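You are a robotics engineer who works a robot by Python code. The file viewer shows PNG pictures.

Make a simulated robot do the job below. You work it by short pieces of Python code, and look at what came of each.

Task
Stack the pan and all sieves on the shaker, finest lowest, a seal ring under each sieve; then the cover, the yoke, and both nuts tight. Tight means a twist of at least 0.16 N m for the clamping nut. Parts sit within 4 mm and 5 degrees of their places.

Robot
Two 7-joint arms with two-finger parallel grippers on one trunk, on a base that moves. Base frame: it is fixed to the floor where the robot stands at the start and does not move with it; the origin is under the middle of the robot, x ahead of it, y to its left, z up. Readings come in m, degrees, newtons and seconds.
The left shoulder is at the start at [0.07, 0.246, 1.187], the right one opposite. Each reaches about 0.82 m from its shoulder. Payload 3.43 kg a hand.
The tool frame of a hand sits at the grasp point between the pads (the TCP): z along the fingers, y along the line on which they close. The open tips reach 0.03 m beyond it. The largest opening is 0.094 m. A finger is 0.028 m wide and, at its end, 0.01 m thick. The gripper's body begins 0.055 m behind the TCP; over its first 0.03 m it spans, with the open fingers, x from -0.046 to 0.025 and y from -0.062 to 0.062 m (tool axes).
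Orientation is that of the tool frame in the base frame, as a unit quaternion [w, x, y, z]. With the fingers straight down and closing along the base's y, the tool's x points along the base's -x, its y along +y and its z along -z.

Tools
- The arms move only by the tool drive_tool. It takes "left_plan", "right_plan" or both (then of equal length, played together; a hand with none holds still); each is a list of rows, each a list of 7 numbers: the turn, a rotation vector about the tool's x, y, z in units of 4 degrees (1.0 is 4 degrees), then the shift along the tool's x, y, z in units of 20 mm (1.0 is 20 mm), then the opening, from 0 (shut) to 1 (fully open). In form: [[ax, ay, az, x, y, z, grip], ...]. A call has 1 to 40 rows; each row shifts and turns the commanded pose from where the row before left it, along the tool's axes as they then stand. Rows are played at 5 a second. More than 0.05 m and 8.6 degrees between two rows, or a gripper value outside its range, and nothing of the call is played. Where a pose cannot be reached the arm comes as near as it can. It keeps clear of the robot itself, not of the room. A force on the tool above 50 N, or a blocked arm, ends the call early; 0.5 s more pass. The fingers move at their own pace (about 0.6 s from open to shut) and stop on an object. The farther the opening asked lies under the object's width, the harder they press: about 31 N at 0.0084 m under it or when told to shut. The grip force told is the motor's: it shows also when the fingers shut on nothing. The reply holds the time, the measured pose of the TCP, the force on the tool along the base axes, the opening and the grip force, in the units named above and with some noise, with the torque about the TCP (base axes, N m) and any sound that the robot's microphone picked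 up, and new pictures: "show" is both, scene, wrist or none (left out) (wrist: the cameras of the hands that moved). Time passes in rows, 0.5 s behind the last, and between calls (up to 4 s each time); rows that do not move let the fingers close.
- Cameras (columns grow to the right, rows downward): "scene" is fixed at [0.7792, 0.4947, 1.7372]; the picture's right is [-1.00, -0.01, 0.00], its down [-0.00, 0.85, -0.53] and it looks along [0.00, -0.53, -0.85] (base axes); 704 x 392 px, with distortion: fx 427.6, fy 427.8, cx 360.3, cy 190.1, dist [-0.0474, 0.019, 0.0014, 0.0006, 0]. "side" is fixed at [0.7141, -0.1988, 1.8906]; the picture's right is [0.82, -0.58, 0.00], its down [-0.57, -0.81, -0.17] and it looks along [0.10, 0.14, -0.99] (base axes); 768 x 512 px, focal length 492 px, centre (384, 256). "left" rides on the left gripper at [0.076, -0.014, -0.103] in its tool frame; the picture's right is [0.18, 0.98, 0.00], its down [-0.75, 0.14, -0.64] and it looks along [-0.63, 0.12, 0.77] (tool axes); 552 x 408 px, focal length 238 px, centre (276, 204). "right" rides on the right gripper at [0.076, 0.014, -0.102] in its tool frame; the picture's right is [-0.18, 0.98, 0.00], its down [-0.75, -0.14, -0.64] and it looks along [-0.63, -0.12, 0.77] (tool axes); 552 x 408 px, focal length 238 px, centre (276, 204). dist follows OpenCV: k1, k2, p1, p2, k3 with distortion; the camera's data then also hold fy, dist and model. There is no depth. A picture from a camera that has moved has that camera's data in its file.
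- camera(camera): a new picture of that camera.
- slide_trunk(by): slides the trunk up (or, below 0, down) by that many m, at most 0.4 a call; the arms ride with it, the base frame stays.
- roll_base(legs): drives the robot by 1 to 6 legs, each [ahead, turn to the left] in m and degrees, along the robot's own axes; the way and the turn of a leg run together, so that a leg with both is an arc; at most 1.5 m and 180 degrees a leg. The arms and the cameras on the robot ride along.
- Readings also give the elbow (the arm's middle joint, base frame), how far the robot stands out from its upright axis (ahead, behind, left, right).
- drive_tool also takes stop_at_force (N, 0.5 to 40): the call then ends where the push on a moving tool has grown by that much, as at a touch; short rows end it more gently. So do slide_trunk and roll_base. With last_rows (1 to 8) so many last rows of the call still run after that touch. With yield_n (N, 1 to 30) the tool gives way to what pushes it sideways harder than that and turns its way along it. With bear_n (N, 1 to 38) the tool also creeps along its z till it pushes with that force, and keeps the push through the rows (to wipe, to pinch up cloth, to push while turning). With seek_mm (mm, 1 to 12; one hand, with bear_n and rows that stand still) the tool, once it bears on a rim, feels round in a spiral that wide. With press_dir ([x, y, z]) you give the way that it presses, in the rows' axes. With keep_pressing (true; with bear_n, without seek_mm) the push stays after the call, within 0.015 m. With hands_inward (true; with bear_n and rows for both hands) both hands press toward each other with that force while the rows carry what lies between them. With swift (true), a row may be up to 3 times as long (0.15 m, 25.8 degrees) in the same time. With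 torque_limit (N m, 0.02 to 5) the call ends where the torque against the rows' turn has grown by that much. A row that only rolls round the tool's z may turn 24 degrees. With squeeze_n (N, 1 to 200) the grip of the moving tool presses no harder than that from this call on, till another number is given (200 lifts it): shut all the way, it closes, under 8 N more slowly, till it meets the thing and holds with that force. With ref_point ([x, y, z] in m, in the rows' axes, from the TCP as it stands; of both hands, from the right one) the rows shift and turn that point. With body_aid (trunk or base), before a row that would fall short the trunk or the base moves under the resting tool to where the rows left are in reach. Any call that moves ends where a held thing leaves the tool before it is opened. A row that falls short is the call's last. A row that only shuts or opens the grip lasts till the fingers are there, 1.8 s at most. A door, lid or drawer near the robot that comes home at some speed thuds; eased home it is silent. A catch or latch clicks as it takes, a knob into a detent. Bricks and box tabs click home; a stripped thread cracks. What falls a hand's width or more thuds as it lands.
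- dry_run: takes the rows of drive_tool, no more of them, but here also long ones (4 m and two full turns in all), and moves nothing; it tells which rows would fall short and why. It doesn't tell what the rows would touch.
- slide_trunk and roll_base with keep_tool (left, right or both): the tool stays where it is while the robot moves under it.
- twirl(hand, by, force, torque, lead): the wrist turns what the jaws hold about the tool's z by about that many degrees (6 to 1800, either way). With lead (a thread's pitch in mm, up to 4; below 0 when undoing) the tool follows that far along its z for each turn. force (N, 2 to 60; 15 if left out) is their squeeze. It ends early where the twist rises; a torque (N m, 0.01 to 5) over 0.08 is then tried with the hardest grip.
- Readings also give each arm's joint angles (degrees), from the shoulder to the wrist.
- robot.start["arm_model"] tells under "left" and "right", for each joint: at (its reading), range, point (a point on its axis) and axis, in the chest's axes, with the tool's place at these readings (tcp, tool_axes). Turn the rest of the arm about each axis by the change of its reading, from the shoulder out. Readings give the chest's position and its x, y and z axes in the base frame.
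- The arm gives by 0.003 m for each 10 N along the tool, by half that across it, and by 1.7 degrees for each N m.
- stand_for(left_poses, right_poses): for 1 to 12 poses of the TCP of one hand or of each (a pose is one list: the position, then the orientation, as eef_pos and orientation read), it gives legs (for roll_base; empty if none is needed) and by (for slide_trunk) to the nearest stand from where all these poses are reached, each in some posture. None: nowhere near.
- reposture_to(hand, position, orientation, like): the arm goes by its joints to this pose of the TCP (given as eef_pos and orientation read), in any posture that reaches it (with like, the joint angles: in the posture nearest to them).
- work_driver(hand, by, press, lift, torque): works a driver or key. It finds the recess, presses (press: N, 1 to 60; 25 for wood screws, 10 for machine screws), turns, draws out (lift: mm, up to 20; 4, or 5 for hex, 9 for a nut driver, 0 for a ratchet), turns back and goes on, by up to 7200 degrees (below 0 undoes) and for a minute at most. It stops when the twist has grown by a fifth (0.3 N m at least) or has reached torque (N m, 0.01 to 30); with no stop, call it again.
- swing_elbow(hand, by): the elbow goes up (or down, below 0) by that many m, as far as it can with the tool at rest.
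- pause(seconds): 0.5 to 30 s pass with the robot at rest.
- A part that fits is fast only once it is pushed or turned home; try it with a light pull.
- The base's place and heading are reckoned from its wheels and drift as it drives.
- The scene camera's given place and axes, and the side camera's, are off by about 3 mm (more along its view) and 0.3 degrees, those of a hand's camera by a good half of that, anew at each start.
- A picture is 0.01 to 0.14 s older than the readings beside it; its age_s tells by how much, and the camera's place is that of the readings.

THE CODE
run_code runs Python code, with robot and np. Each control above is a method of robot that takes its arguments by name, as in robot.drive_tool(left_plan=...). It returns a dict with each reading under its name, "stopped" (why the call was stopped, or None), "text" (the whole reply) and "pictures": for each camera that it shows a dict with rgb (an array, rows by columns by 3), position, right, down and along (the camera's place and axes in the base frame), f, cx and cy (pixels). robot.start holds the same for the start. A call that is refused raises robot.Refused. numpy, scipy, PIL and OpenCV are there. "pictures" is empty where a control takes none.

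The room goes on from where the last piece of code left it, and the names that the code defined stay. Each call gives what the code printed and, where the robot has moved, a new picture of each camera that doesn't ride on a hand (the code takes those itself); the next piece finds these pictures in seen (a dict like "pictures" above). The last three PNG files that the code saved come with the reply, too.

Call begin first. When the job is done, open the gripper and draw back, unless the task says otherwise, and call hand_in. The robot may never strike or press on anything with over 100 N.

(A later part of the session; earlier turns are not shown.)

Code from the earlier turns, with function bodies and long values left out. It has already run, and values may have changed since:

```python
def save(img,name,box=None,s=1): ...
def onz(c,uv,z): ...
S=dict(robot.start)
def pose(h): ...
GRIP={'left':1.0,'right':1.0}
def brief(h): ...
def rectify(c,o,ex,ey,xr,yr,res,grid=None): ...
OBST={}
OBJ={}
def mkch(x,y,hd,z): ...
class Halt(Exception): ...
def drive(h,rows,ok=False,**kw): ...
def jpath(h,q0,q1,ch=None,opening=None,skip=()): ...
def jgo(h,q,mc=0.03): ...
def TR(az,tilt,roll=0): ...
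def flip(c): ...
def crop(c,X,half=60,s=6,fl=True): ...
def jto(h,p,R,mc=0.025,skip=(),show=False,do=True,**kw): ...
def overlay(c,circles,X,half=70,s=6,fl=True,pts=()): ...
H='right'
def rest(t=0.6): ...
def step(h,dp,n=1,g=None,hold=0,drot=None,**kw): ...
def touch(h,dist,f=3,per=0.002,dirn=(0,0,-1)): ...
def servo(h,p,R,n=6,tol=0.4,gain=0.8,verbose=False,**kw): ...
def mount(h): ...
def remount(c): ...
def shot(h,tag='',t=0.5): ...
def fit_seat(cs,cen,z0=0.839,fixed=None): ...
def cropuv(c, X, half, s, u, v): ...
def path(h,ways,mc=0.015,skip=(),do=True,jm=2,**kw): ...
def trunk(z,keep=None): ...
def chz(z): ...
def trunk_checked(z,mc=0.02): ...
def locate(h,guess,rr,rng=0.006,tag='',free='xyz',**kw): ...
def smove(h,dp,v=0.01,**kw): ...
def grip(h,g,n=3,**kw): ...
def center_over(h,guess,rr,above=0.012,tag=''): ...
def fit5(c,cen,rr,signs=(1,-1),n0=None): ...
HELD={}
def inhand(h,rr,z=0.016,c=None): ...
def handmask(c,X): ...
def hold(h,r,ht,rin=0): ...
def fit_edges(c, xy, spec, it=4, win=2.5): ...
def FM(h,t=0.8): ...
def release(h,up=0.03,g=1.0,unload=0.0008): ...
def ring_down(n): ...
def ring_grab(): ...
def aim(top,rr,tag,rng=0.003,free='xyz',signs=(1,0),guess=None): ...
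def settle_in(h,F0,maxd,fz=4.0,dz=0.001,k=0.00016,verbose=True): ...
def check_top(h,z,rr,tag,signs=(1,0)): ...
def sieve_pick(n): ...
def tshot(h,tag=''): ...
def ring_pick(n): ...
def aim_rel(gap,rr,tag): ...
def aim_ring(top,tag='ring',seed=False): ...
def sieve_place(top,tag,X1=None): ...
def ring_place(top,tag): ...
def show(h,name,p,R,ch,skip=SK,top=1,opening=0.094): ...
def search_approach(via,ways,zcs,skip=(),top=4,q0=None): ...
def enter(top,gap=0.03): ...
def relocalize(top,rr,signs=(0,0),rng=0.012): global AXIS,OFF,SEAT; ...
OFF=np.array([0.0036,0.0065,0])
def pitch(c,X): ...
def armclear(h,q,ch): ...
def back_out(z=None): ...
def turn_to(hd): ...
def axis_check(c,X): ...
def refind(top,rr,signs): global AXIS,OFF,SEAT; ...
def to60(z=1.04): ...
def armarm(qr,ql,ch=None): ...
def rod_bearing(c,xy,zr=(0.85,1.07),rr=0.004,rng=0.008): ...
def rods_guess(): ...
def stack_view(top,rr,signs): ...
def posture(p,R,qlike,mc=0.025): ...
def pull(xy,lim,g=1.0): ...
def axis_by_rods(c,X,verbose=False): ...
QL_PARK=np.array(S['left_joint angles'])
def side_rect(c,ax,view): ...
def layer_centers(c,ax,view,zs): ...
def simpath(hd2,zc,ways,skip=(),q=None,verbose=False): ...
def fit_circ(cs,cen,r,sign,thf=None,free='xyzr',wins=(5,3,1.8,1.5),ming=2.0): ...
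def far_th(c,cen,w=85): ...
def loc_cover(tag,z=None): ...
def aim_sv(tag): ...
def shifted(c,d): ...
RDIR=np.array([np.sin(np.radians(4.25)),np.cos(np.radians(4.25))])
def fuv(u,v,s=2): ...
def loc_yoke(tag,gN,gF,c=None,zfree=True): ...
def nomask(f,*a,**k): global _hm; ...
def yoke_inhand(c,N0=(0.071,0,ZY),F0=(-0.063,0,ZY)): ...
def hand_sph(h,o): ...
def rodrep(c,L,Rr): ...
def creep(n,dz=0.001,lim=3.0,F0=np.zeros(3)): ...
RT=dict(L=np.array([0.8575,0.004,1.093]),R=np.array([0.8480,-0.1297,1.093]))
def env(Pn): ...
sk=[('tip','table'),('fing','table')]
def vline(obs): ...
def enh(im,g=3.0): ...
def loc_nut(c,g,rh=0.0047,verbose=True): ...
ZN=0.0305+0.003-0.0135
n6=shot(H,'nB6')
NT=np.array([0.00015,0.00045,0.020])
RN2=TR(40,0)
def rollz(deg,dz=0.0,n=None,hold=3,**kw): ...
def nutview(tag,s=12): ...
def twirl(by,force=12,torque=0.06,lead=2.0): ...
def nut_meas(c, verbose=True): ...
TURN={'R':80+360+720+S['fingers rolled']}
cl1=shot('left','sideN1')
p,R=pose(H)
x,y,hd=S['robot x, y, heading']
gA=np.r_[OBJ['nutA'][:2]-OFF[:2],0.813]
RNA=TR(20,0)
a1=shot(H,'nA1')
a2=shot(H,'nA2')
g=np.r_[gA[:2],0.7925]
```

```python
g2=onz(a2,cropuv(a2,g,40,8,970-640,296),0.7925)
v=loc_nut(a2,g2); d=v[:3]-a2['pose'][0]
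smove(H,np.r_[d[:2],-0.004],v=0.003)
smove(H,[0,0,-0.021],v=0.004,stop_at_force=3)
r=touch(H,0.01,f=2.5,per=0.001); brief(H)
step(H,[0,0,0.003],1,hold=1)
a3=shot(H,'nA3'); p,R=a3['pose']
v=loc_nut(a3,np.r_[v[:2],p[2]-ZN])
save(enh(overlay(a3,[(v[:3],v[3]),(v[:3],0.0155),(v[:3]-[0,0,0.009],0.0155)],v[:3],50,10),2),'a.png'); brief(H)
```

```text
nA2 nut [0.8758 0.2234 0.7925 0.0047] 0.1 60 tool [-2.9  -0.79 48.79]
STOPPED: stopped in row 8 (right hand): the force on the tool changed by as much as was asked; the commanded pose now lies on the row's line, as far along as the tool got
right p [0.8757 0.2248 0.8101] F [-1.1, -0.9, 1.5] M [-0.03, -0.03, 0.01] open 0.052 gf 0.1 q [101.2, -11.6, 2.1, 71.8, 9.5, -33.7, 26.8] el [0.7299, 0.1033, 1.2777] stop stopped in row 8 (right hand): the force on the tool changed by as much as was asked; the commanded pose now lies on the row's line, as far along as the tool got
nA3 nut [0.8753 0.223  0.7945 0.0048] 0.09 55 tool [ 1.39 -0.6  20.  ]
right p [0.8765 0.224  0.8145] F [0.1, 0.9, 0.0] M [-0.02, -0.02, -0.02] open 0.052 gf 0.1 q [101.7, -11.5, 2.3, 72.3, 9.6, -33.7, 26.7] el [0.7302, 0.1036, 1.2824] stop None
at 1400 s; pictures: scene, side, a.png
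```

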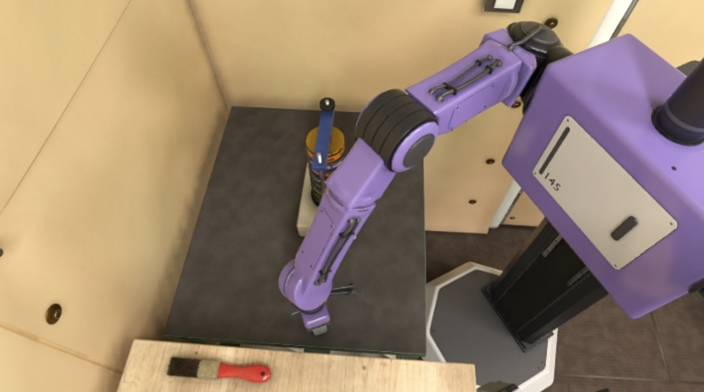

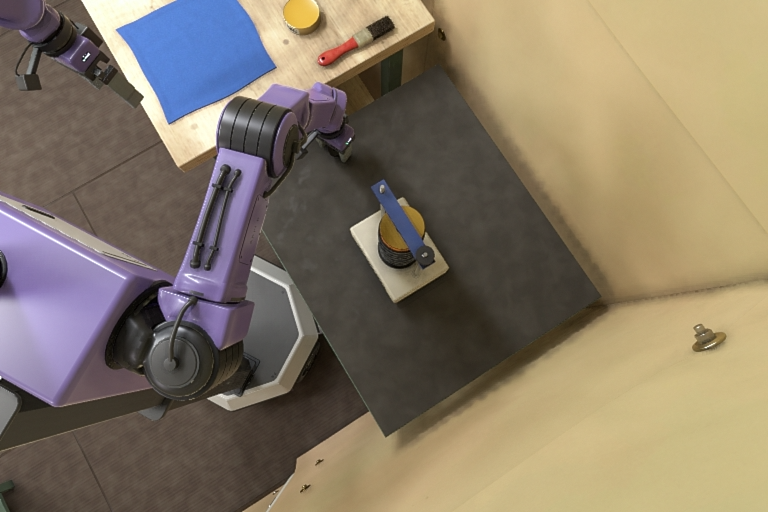

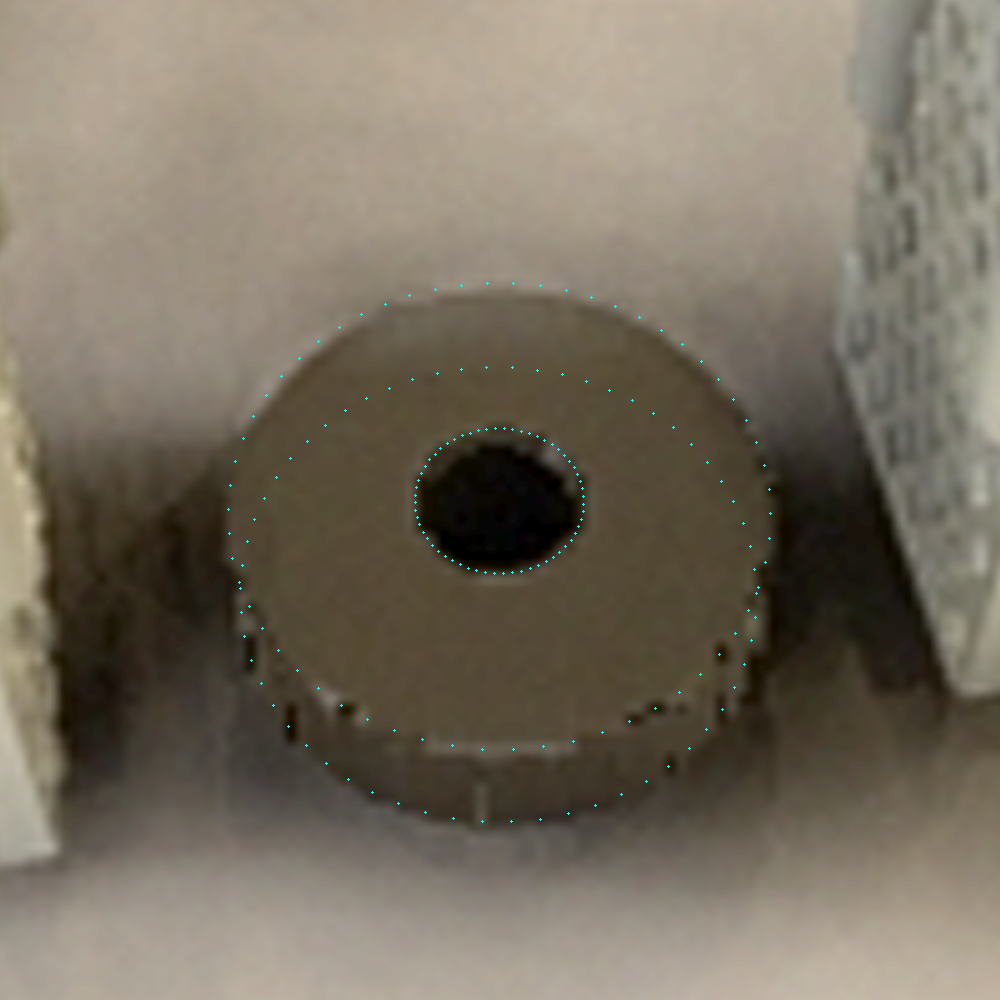

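```python
step(H,R@np.array([0.0014,-0.0009,0]),1,hold=1)
grip(H,0.0,6,squeeze_n=18); brief(H)
if not 0.027<S[H+'_opening']<0.034: raise Halt('nut width')
smove(H,[0,0,0.008],v=0.003); smove(H,[0,-0.015,0.04],v=0.01)
a4=shot(H,'nA4'); p,R=a4['pose']
v=loc_nut(a4,p+R@[0,0,ZN])
p6,R6=n6['pose']
save(np.hstack([enh(overlay(c,[(c['pose'][0]+c['pose'][1]@NT,0.0048),(c['pose'][0]+c['pose'][1]@NT,0.0155)],c['pose'][0]+c['pose'][1]@NT,36,10),2) for c in (n6,a4)]),'a.png'); brief(H)
HELD.clear(); HELD['t']=np.array([0,0,ZN]); hold(H,0.016,0.0135)
```

```text
right p [0.8756 0.2233 0.8122] F [0.1, 0.5, -0.5] M [-0.02, 0.0, -0.06] open 0.0302 gf 18.0 q [101.8, -11.5, 2.3, 72.8, 9.5, -33.3, 26.5] el [0.7302, 0.1045, 1.2826] stop None
nA4 nut [0.8753 0.208  0.8409 0.0042] 0.22 54 tool [-0.89  0.48 20.  ]
right p [0.8747 0.2072 0.8609] F [-0.9, 0.9, 0.3] M [0.03, 0.0, 0.0] open 0.0302 gf 18.2 q [111.6, -9.6, 3.6, 82.5, 9.5, -33.4, 25.0] el [0.7275, 0.0907, 1.3293] stop None
at 1406 s; pictures: scene, side, a.png
```

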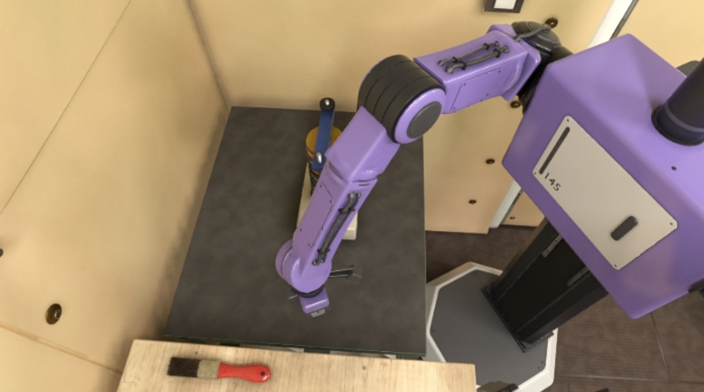

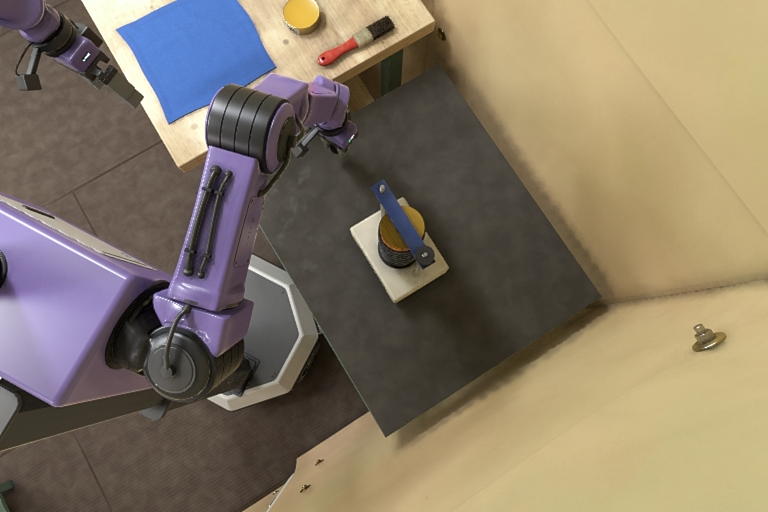

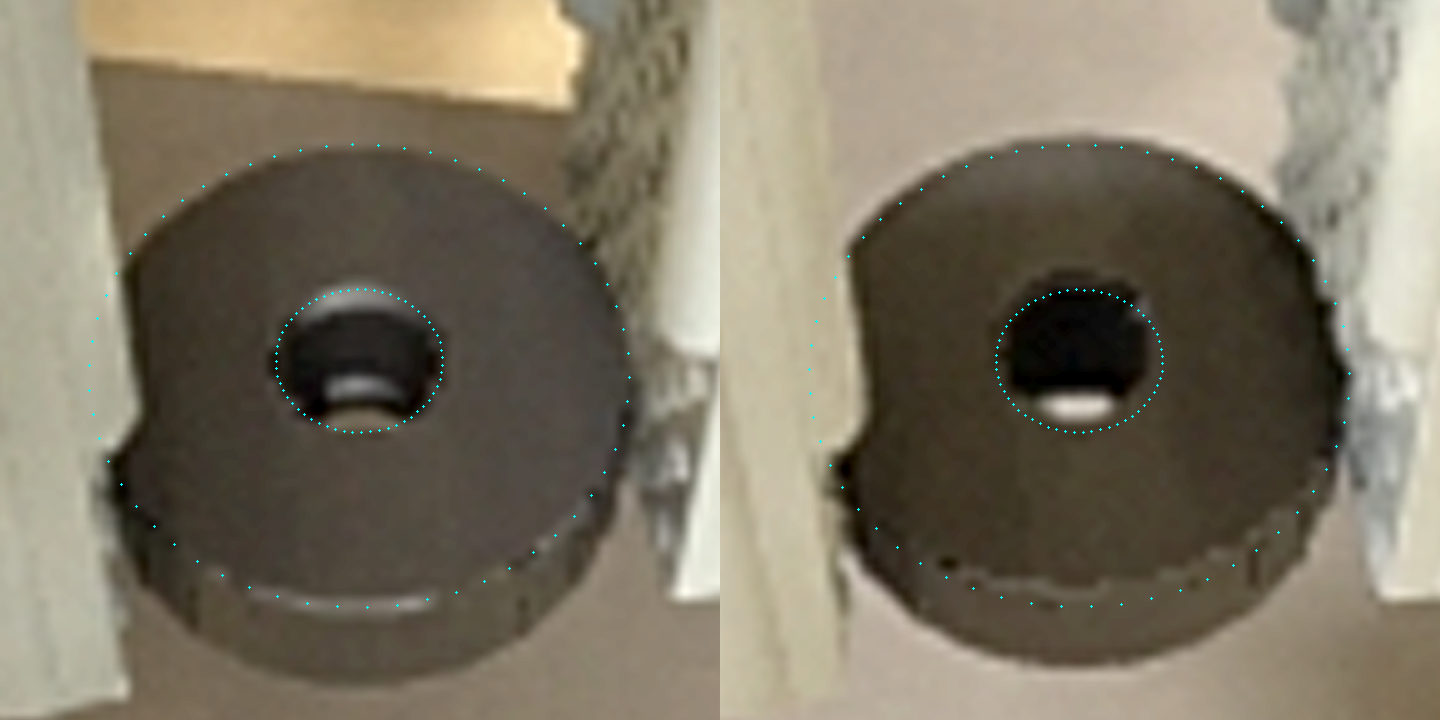

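```python
NT2=np.array([-0.00085,0.0005,0.020])
path(H,[([0.79,0.17,0.97],RNA),([0.735,0.135,1.02],TR(35,0))],mc=0.025,v=0.018,jm=3)
turn_to(13); brief(H)
hov=np.r_[RT['L'][:2],1.142]-RN2@[0.022,0,0]
ways=[([0.775,0.02,1.085],RN2),([0.82,0.015,1.139],RN2),(hov,RN2)]
path(H,ways,mc=0.007,v=0.016,jm=1.5); brief(H)
c=shot(H,'nL1'); l1=c; T=RT['L']
save(flip(c),'a.png',s=2); save(overlay(c,[(T,0.003),(T-[0,0,0.0232],0.005)],T,30,16),'b.png')
```

```text
path (0.055, 'held', 'table') jm 13 err 0.0000 [156.  -5.  14. 131.   5. -28.  17.]
(0.0598, 'fing', 'stack', 'right', np.float64(0.33), np.float64(0.112), 13) (np.float64(0.3297), np.float64(0.112), 13.000000000000007)
None [0.3296, 0.1081, 13.6] [0.3295, 0.1095, 1.2527]
right p [0.7285 0.0388 1.0189] F [-0.2, 0.2, -0.5] M [-0.01, 0.01, 0.03] open 0.0302 gf 17.5 q [155.7, -5.4, 14.5, 131.0, 4.5, -27.9, 17.0] el [0.5879, -0.0464, 1.5019] stop None
path (0.0103, 'held', 'rodL') jm 8 err 0.0000 [154.   7.  10. 100.   4. -65.   5.]
right p [0.8747 0.0191 1.142 ] F [0.0, 0.4, 0.2] M [-0.04, 0.04, -0.01] open 0.0302 gf 17.9 q [153.9, 7.0, 9.9, 100.3, 4.8, -65.1, 4.7] el [0.6089, -0.1057, 1.4982] stop None
at 1418 s; pictures: scene, side, a.png, b.png
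```

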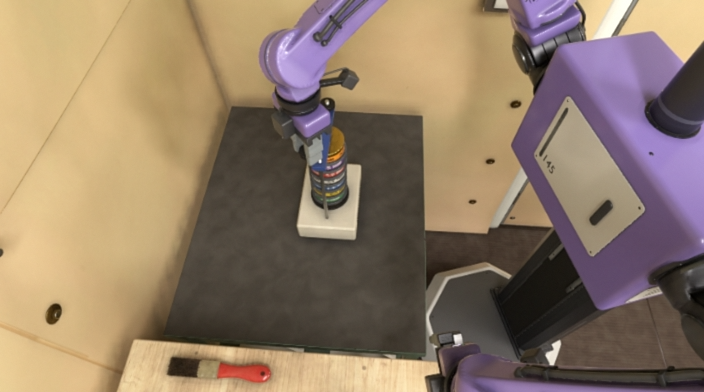

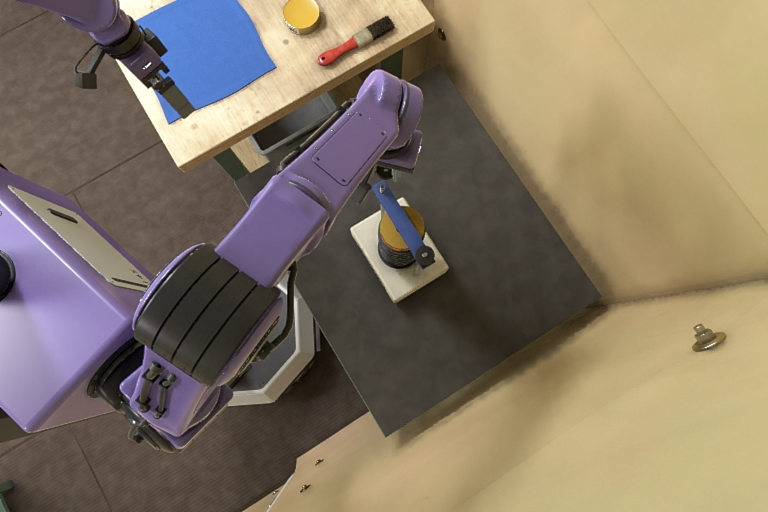

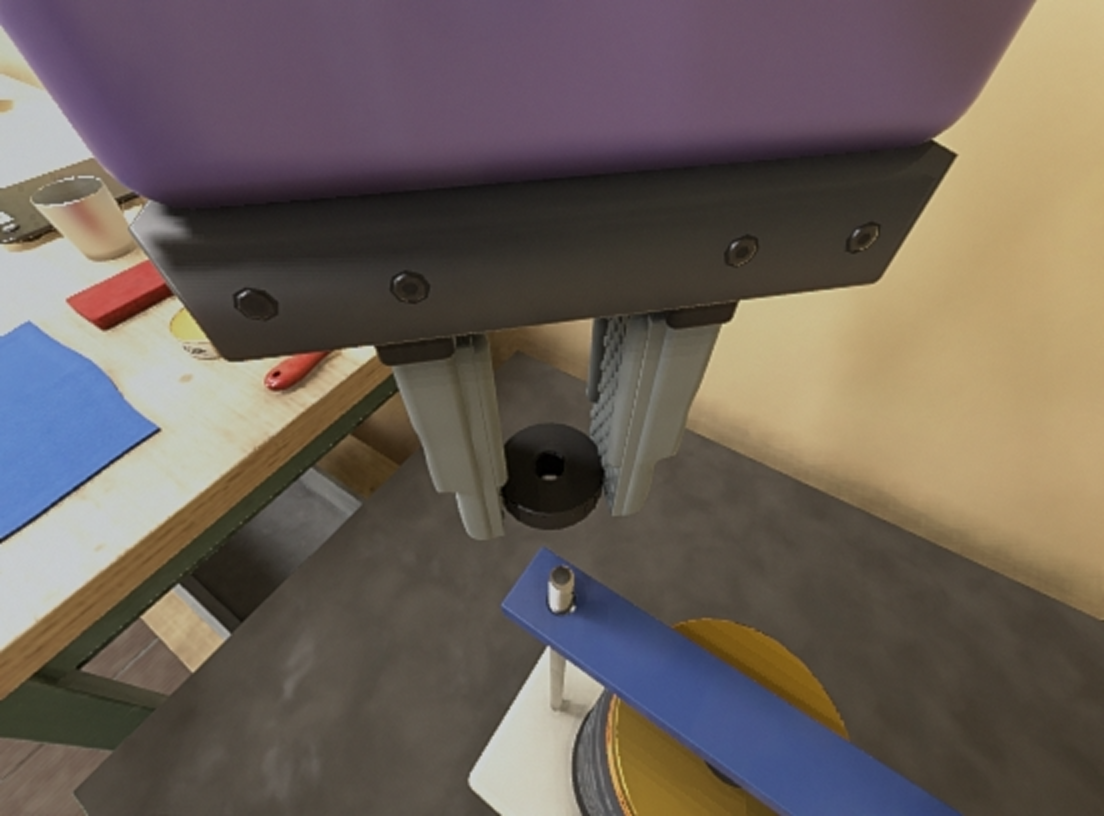

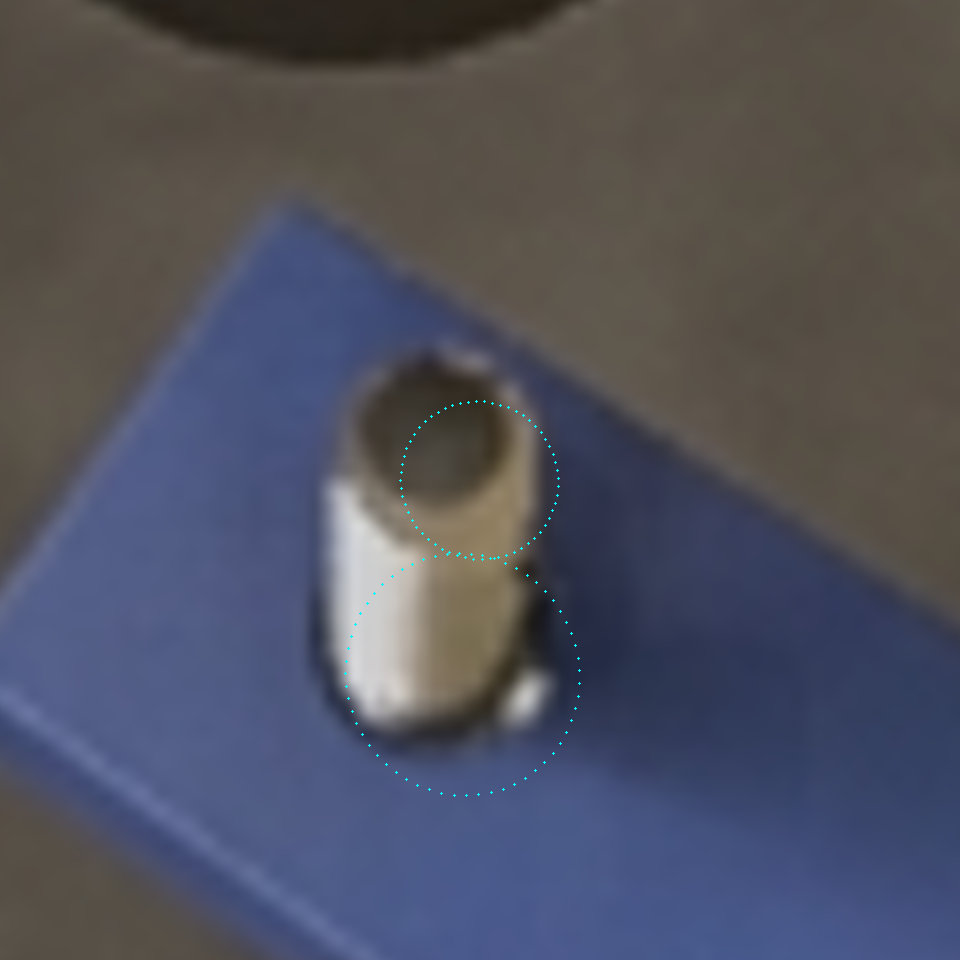

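```python
ZR2=1.0922
vL=nomask(fit_circ,[c],onz(c,cropuv(c,T,30,16,435,432),ZR2),0.0028,1,free='xyr',wins=(1.5,1.2,1.2)); print(vL)
Lt=vL[0][:3]; p,R=c['pose']; e=Lt-p-R@NT2; gap=p[2]-0.0335-Lt[2]; print('err',e*1000,'gap',gap)
if np.linalg.norm(Lt[:2]-onz(c,cropuv(c,T,30,16,435,432),ZR2)[:2])>0.0005: raise Halt('fit')
smove(H,np.r_[e[:2],0],v=0.004,stop_at_force=3)
smove(H,[0,0,-(gap-0.003)],v=0.003,stop_at_force=3)
c2=shot(H,'nL2'); p,R=c2['pose']; brief(H)
save(enh(overlay(c2,[(np.r_[(p+R@NT2)[:2],zz],0.004) for zz in (1.085,1.0698)],p+R@(NT2+[0,0,0.02]),40,12),1.8),'a.png')
tot,F=settle_in(H,np.array([0,0,-0.3]),0.022,fz=2.8)
c=shot(H,'nL3'); p,R=c['pose']; brief(H)
save(enh(crop(c,p+R@(NT2+[0,0,0.02]),40,12),1.8),'b.png')
```

```text
(array([0.8584, 0.0065, 1.0922, 0.0028]), 0.06, 115)
err [-16.5854 -13.6611 -29.9   ] gap 0.016399999999999748
right p [0.8579 0.0058 1.1301] F [0.5, -0.1, 1.1] M [-0.01, 0.04, -0.01] open 0.0302 gf 18.4 q [155.9, 7.9, 8.7, 105.7, 2.8, -60.9, 3.4] el [0.6017, -0.1182, 1.5023] stop None
   z1.1273 [ 0.  0. -1.] F[0.5 0.2 0.7]
   z1.1273 [ 0.  0. -2.] F[-0.1  0.3 -0.4]
   z1.1249 [ 0.  0. -3.] F[ 0.3  1.  -0.6]
   z1.1250 [ 0.  0. -4.] F[0.4 0.6 0.2]
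   z1.1229 [ 0.  0. -5.] F[0.4 0.  0.4]
   z1.1228 [ 0.  0. -6.] F[-0.2 -0.2 -0.9]
   z1.1224 [ 0.  0. -7.] F[ 0.  -0.5  0.5]
   z1.1211 [ 0.  0. -8.] F[-0.2  0.   0.3]
   z1.1205 [ 0.  0. -9.] F[ 0.5 -0.8  0. ]
   z1.1189 [  0.   0. -10.] F[-1.1  0.3  0.6]
   z1.1181 [  0.   0. -11.] F[0.5 0.1 0.1]
   z1.1157 [  0.   0. -12.] F[ 0.1 -0.3  0.1]
   z1.1146 [  0.   0. -13.] F[-0.1 -1.1  0.1]
   z1.1144 [  0.   0. -14.] F[-0.6 -1.1 -0.1]
   z1.1144 [  0.   0. -15.] F[-0.6 -0.7  1.3]
   z1.1124 [  0.   0. -16.] F[ 0.7  0.4 -0.4]
   z1.1114 [  0.   0. -17.] F[-0.5 -0.4 -0.9]
   z1.1114 [  0.   0. -18.] F[-1.8 -0.5 -0.4]
   z1.1114 [ -0.3  -0.1 -19. ] F[-0.2  0.   2.9] [0.04, 0.08, 0.0]
right p [0.8584 0.0032 1.1114] F [1.7, -1.1, 2.5] M [0.02, 0.17, -0.05] open 0.0299 gf 17.4 q [153.9, 7.8, 8.3, 106.4, 1.5, -57.8, 2.4] el [0.6137, -0.1149, 1.4978] stop None
at 1436 s; pictures: scene, side, a.png, b.png
```

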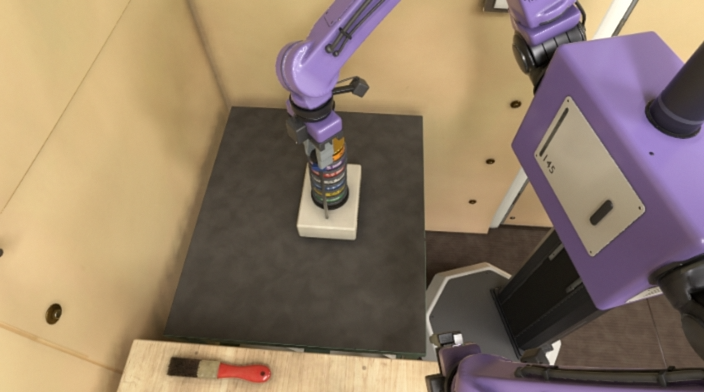

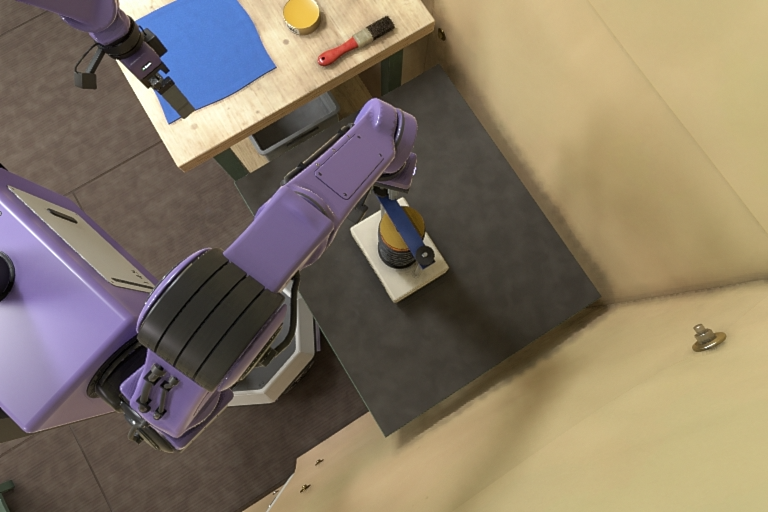

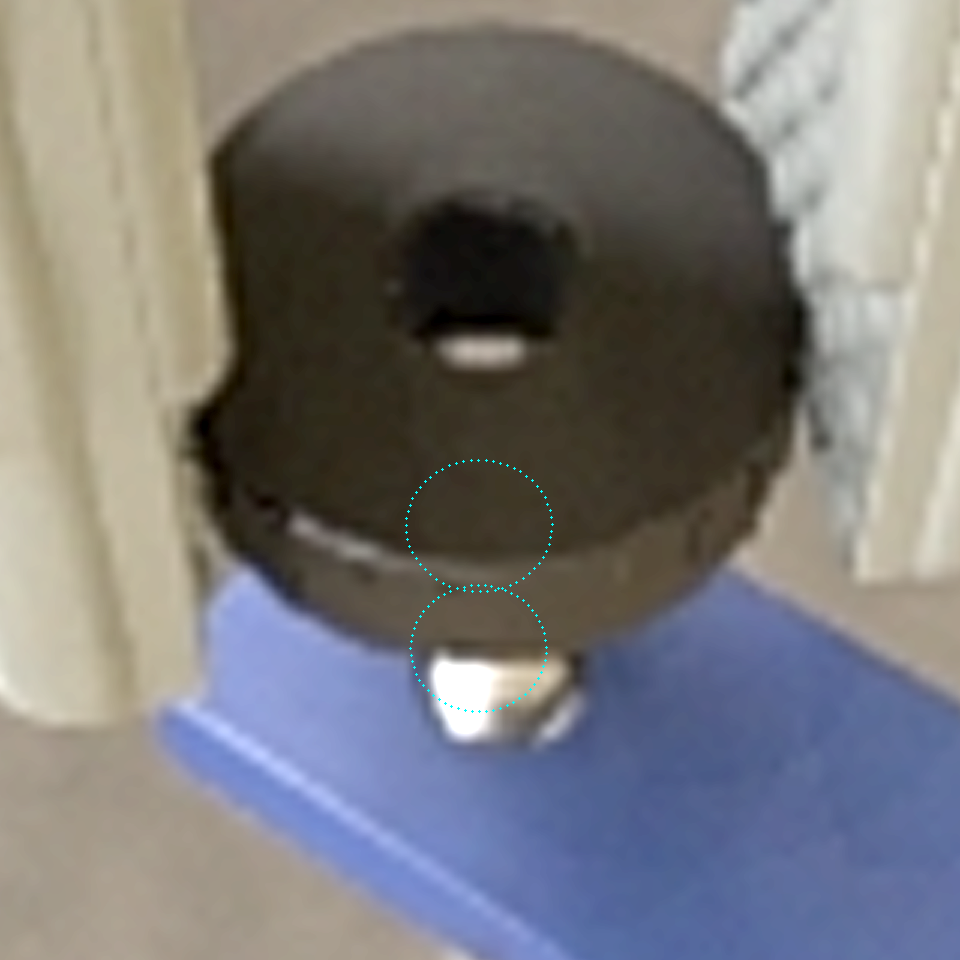

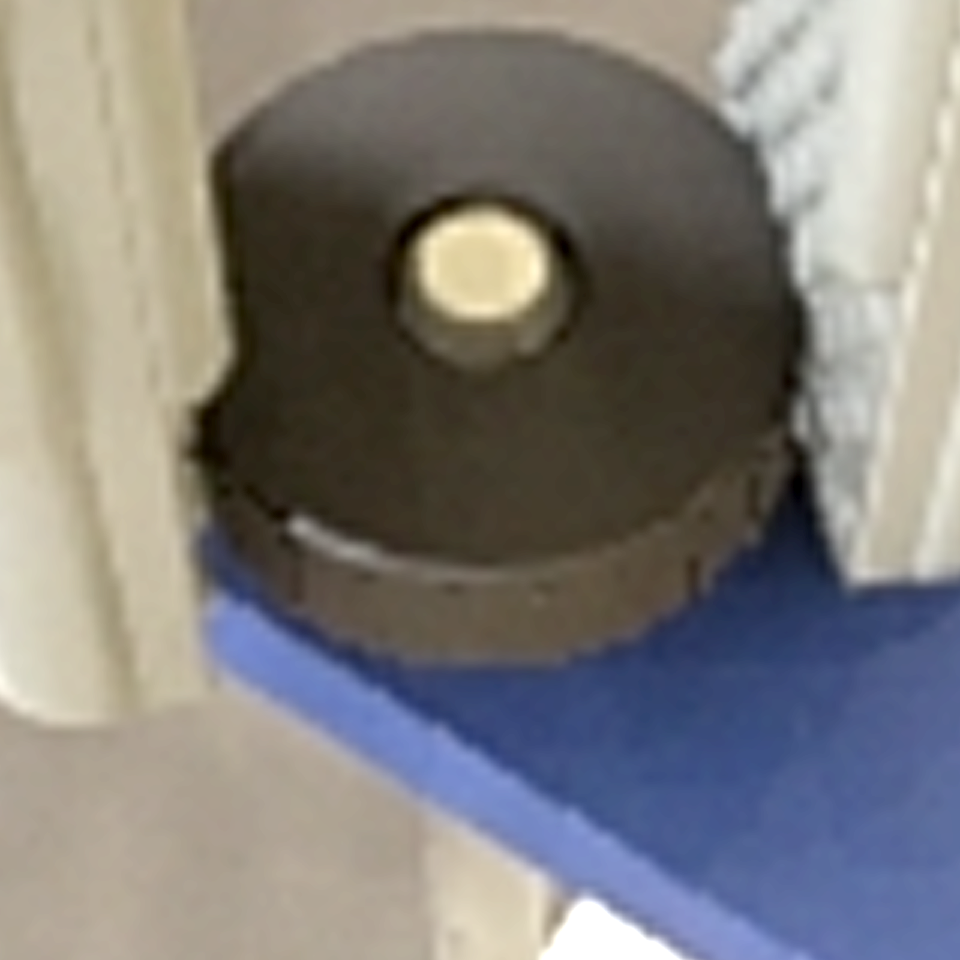

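```python
def azim():
    p,R=pose(H); return float(np.degrees(np.arctan2(-R[1,0],-R[0,0])))
def rows_roll(deg,dz=0.0,per=8.0,hold=0):
    n=int(np.ceil(abs(deg)/per)); return [[0,0,float(deg/n/4),0,0,float(dz/n/0.02),GRIP[H]]]*n+[[0,0,0,0,0,0,GRIP[H]]]*hold
GO=0.46
def stroke(key,deg=120,sq=12,tl=0.1,per=8.0,back=None,quiet=False):
    back=deg if back is None else back
    if GRIP[H]<0.3: grip(H,GO,2)
    if back: drive(H,rows_roll(-back,0,8.0,1))
    el=S[H+'_elbow'][1]
    if el<-0.26: raise Halt('elbow out')
    a0=azim(); grip(H,0.0,3,squeeze_n=sq); Fg=S[H+'_contact_force']; op=S[H+'_opening']
    drive(H,rows_roll(deg,deg/360*0.0015,per,3),ok=True,torque_limit=tl); st=S['stopped']; a1=azim(); TURN[key]+=a0-a1
    if not quiet: print(key,'%.0f'%TURN[key],'az %.0f>%.0f'%(a0,a1),'z %.4f'%pose(H)[0][2],'open',op,'Fgrip',Fg,'F',S[H+'_mean force'] if H+'_mean force' in S else S[H+'_contact_force'],'M',S[H+'_moment'],'elbow y %.2f'%el,'STOP' if st else '')
    return st
a0=azim()
for i in range(3):
    rollz(30,0.00013,ok=True,torque_limit=0.1,ref_point=[-0.001,0.0,0.02])
    if S['stopped'] or np.linalg.norm(S[H+'_contact_force'])>9: raise Halt('start')
TURN['L']=a0-azim()
step(H,[0,0,0.0006],1); grip(H,GO,2); HELD.clear()
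p,R=pose(H); step(H,R@np.array([-0.001,0,0]),1,hold=1)
ca,ia=nutview('nL4')
for i in range(3):
    if stroke('L'): break
grip(H,GO,2); cb,ib=nutview('nL5'); save(np.hstack([ia,ib]),'a.png')
```

```text
az 10 [0.8582 0.0033 1.1113] F [0.3, -0.1, 3.7] M [-0.07, 0.06, 0.05] open 0.03 [155.   1.   4. 107.  12. -56.  24.]
az -20 [0.8582 0.0035 1.1112] F [2.5, -2.4, 3.4] M [-0.05, 0.01, 0.01] open 0.03 [155.  -6.  -0. 107.  23. -56.  46.]
az -50 [0.8584 0.0036 1.1111] F [0.1, -2.5, 2.1] M [-0.03, -0.02, 0.05] open 0.03 [155. -12.  -4. 106.  32. -58.  70.]
L 210 az 70>-50 z 1.1103 open 0.0303 Fgrip [-0.4, -0.3, -0.6] F [-0.45, -0.14, -0.12] M [-0.03, -0.06, 0.02] elbow y -0.14 
L 330 az 70>-51 z 1.1096 open 0.0312 Fgrip [-0.4, 0.0, 0.3] F [-0.59, -3.02, 0.01] M [0.0, -0.04, 0.05] elbow y -0.14 
L 451 az 70>-51 z 1.1104 open 0.0301 Fgrip [-0.7, -0.3, 0.7] F [-0.46, -3.03, 0.72] M [-0.06, -0.03, 0.0] elbow y -0.15
at 1472 s; pictures: scene, side, a.png
```

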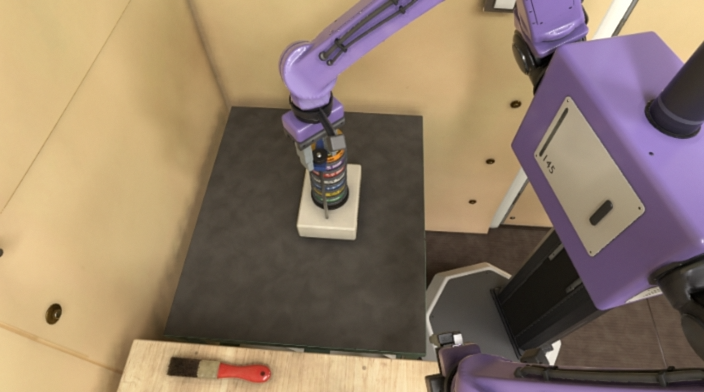

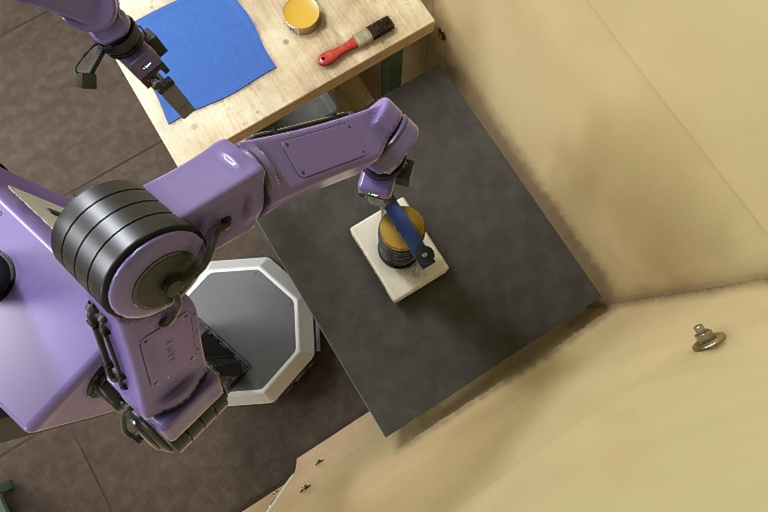

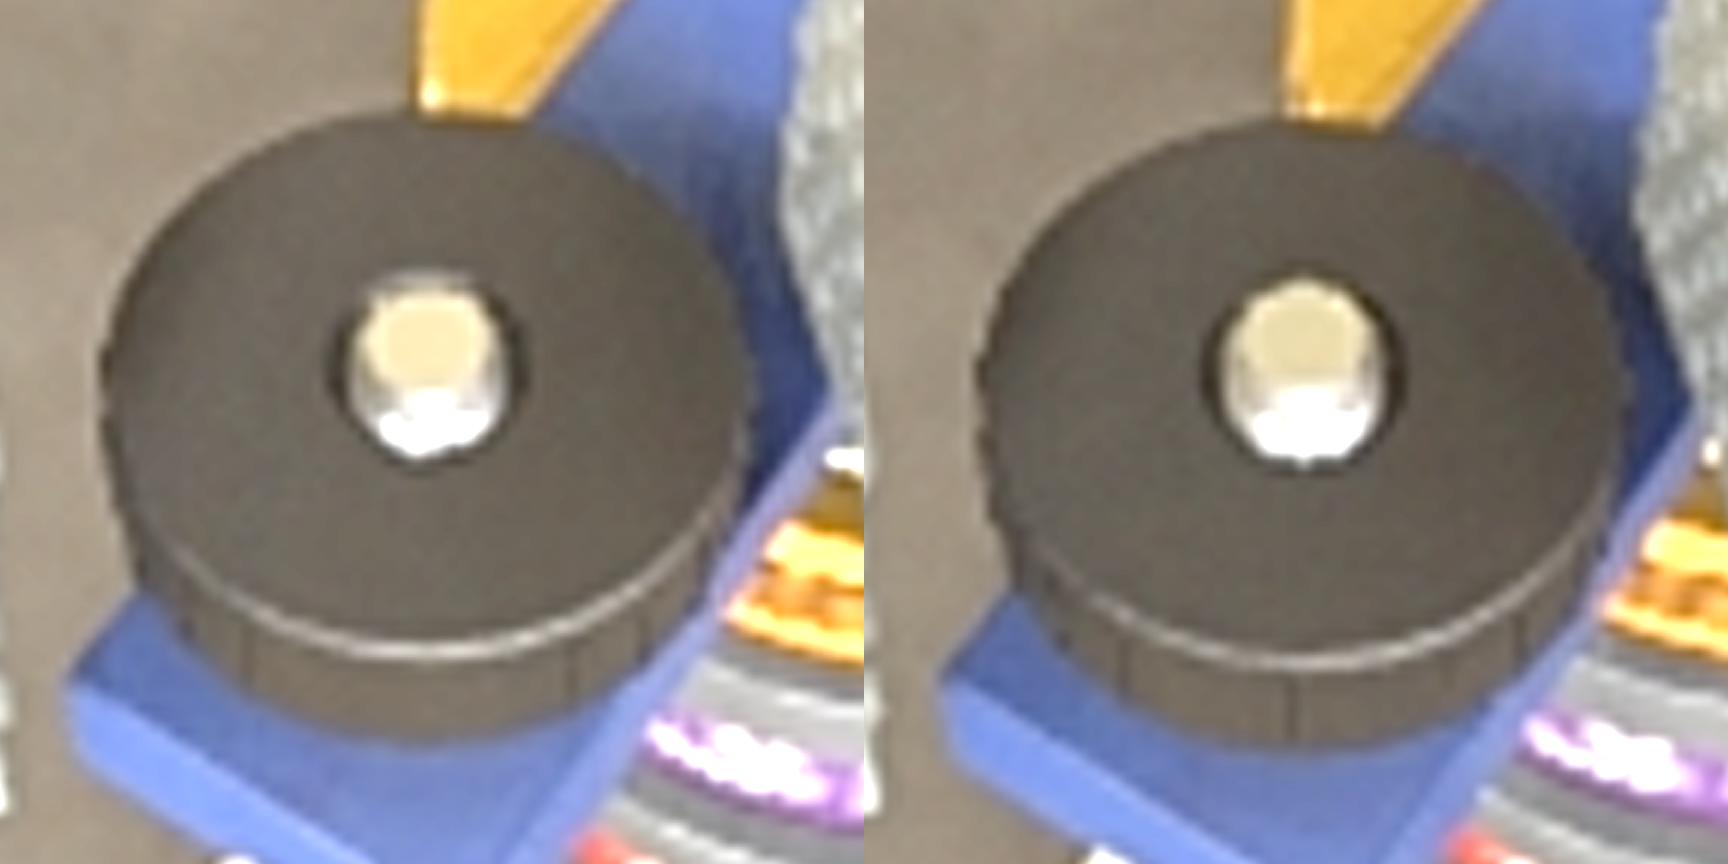

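```python
def strokes(key,n,**kw):
    for i in range(n):
        st=stroke(key,**kw); F=np.array(S[H+'_mean force'])
        if st: return st
        if np.linalg.norm(F)>9: raise Halt('force')
        grip(H,GO,2)
        if np.linalg.norm(F[:2])>1.5: step(H,np.r_[F[:2]*0.00005,0],1)
step(H,[0,-0.0002,0],1)
strokes('L',12)
grip(H,GO,2); cc,ic=nutview('nL6'); save(np.hstack([ib,ic]),'a.png'); print(TURN)
```

```text
L 571 az 70>-50 z 1.1110 open 0.0299 Fgrip [-0.5, 2.8, 0.7] F [0.24, -2.4, 0.52] M [0.01, -0.08, 0.05] elbow y -0.15 
L 691 az 70>-50 z 1.1104 open 0.0313 Fgrip [-0.7, -1.4, 0.3] F [-2.5, -0.53, 0.02] M [-0.04, 0.02, 0.03] elbow y -0.15 
L 811 az 70>-50 z 1.1105 open 0.0303 Fgrip [-0.4, 0.2, 0.2] F [-1.11, -0.14, -0.06] M [0.03, 0.02, 0.0] elbow y -0.14 
L 931 az 70>-50 z 1.1104 open 0.0303 Fgrip [-0.3, 0.1, 0.4] F [0.95, -0.66, -0.24] M [0.04, -0.06, 0.03] elbow y -0.14 
L 1051 az 70>-50 z 1.1113 open 0.0313 Fgrip [-0.5, -0.3, 0.1] F [-0.32, -0.48, 0.62] M [0.02, 0.01, 0.02] elbow y -0.14 
L 1171 az 69>-50 z 1.1114 open 0.0304 Fgrip [0.2, -0.6, 0.5] F [-0.08, 0.07, 0.42] M [-0.03, -0.01, 0.05] elbow y -0.14 
L 1291 az 70>-50 z 1.1109 open 0.0299 Fgrip [-0.7, 0.0, 0.4] F [-1.51, -0.6, 0.07] M [0.06, -0.05, 0.02] elbow y -0.14 
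L 1411 az 70>-51 z 1.1100 open 0.0316 Fgrip [-0.1, -0.3, 1.2] F [-2.31, 1.83, 0.13] M [0.03, 0.03, 0.05] elbow y -0.15 
STOPPED: stopped in row 4 (right hand): the torque grew by the amount asked; the commanded pose is now the measured one
L 1431 az 70>50 z 1.1106 open 0.0304 Fgrip [-1.4, 0.2, -0.3] F [0.01, -0.1, -0.06] M [-0.03, 0.03, -0.16] elbow y -0.15 STOP
{'R': 1386.0, 'L': 1431.479818347966}
at 1564 s; pictures: scene, side, a.png
```

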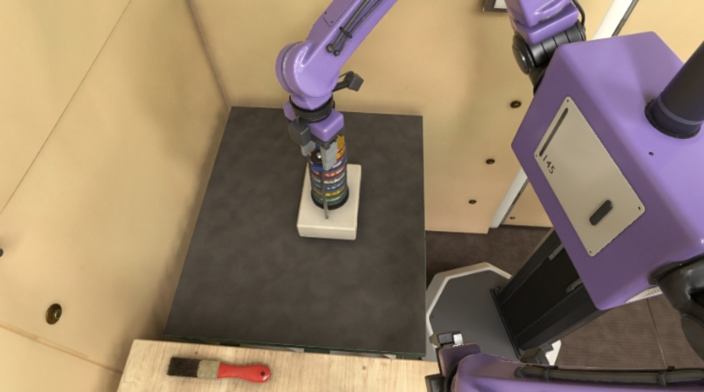

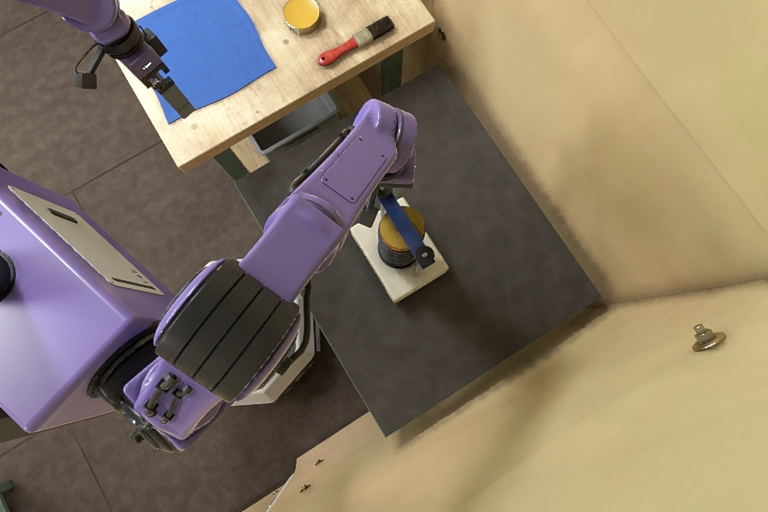

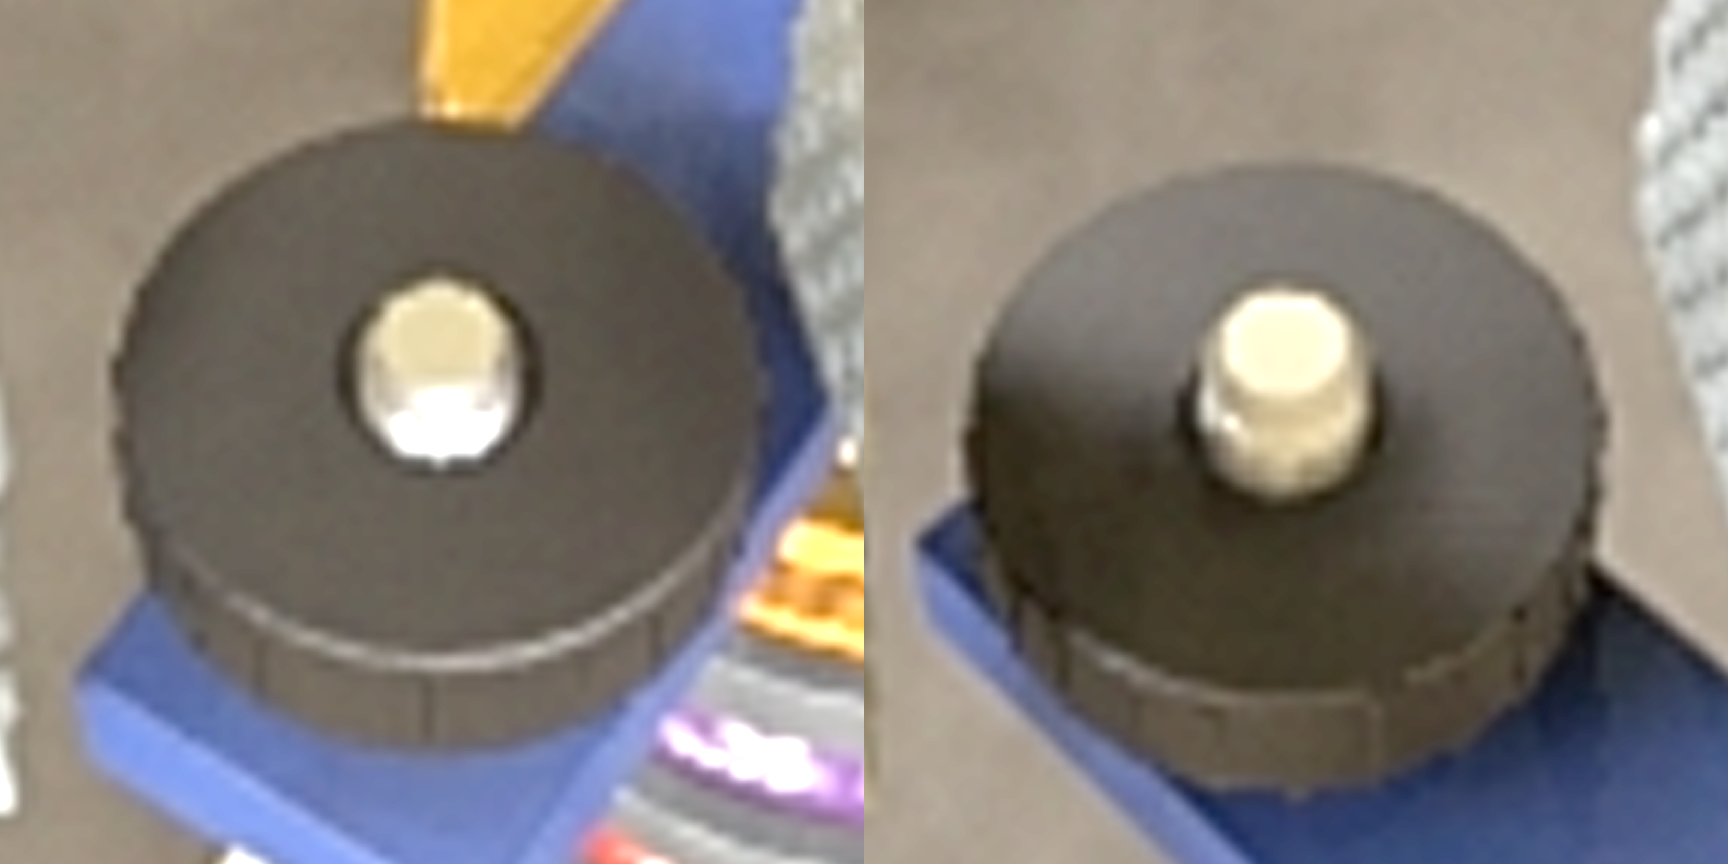

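```python
brief(H); PL_N=pose(H)[0].copy()
smove(H,[0,0,0.03],v=0.008)
OBST['nutL']=(PL_N[:2]+OFF[:2],0.016,1.07,1.088)
def left_look(pV,RV,tag):
    cnd=jto('left',pV,RV,do=False); ql0=np.array(S['left_joint angles']); qr=np.array(S[H+'_joint angles'])
    aa=min(armarm(qr,ql0+(cnd[1]-ql0)*s) for s in np.linspace(0,1,15)); print('armarm',round(aa,3), jpath('left',ql0,cnd[1]))
    if aa<0.03: raise Halt('arms')
    jto('left',pV,RV); return shot('left',tag)
path(H,[([0.852,-0.065,1.142],TR(50,0))],mc=0.01,v=0.014,jm=2)
cl2=left_look([0.755,0.04,1.083],TR(-47,58),'sideN2'); save(flip(cl2),'a.png',s=2)
def yoke_rect(c,res=0.0001):
    ax=(RT['L']+RT['R'])/2; return rectify(c,np.r_[ax[:2],0],-np.r_[RDIR,0],[0,0,-1],(-0.095,0.095),(-1.10,-1.035),res*1.3,grid=None)
save(yoke_rect(cl2),'b.png'); save(yoke_rect(cl1),'c.png')
```

```text
right p [0.8573 0.0043 1.1104] F [0.6, 0.1, 0.0] M [-0.02, -0.02, -0.04] open 0.0431 gf 0.2 q [153.4, 10.9, 10.3, 106.5, -2.9, -58.6, -5.2] el [0.6184, -0.129, 1.4929] stop None
path (0.0179, 'tip', 'rodL') jm 8 err 0.0000 [162.  17.   3. 110.  -5. -64.  -9.]
armarm 0.075 (0.0445, 'tip', 'yoke')
at 1569 s; pictures: scene, side, a.png, b.png, c.png
```

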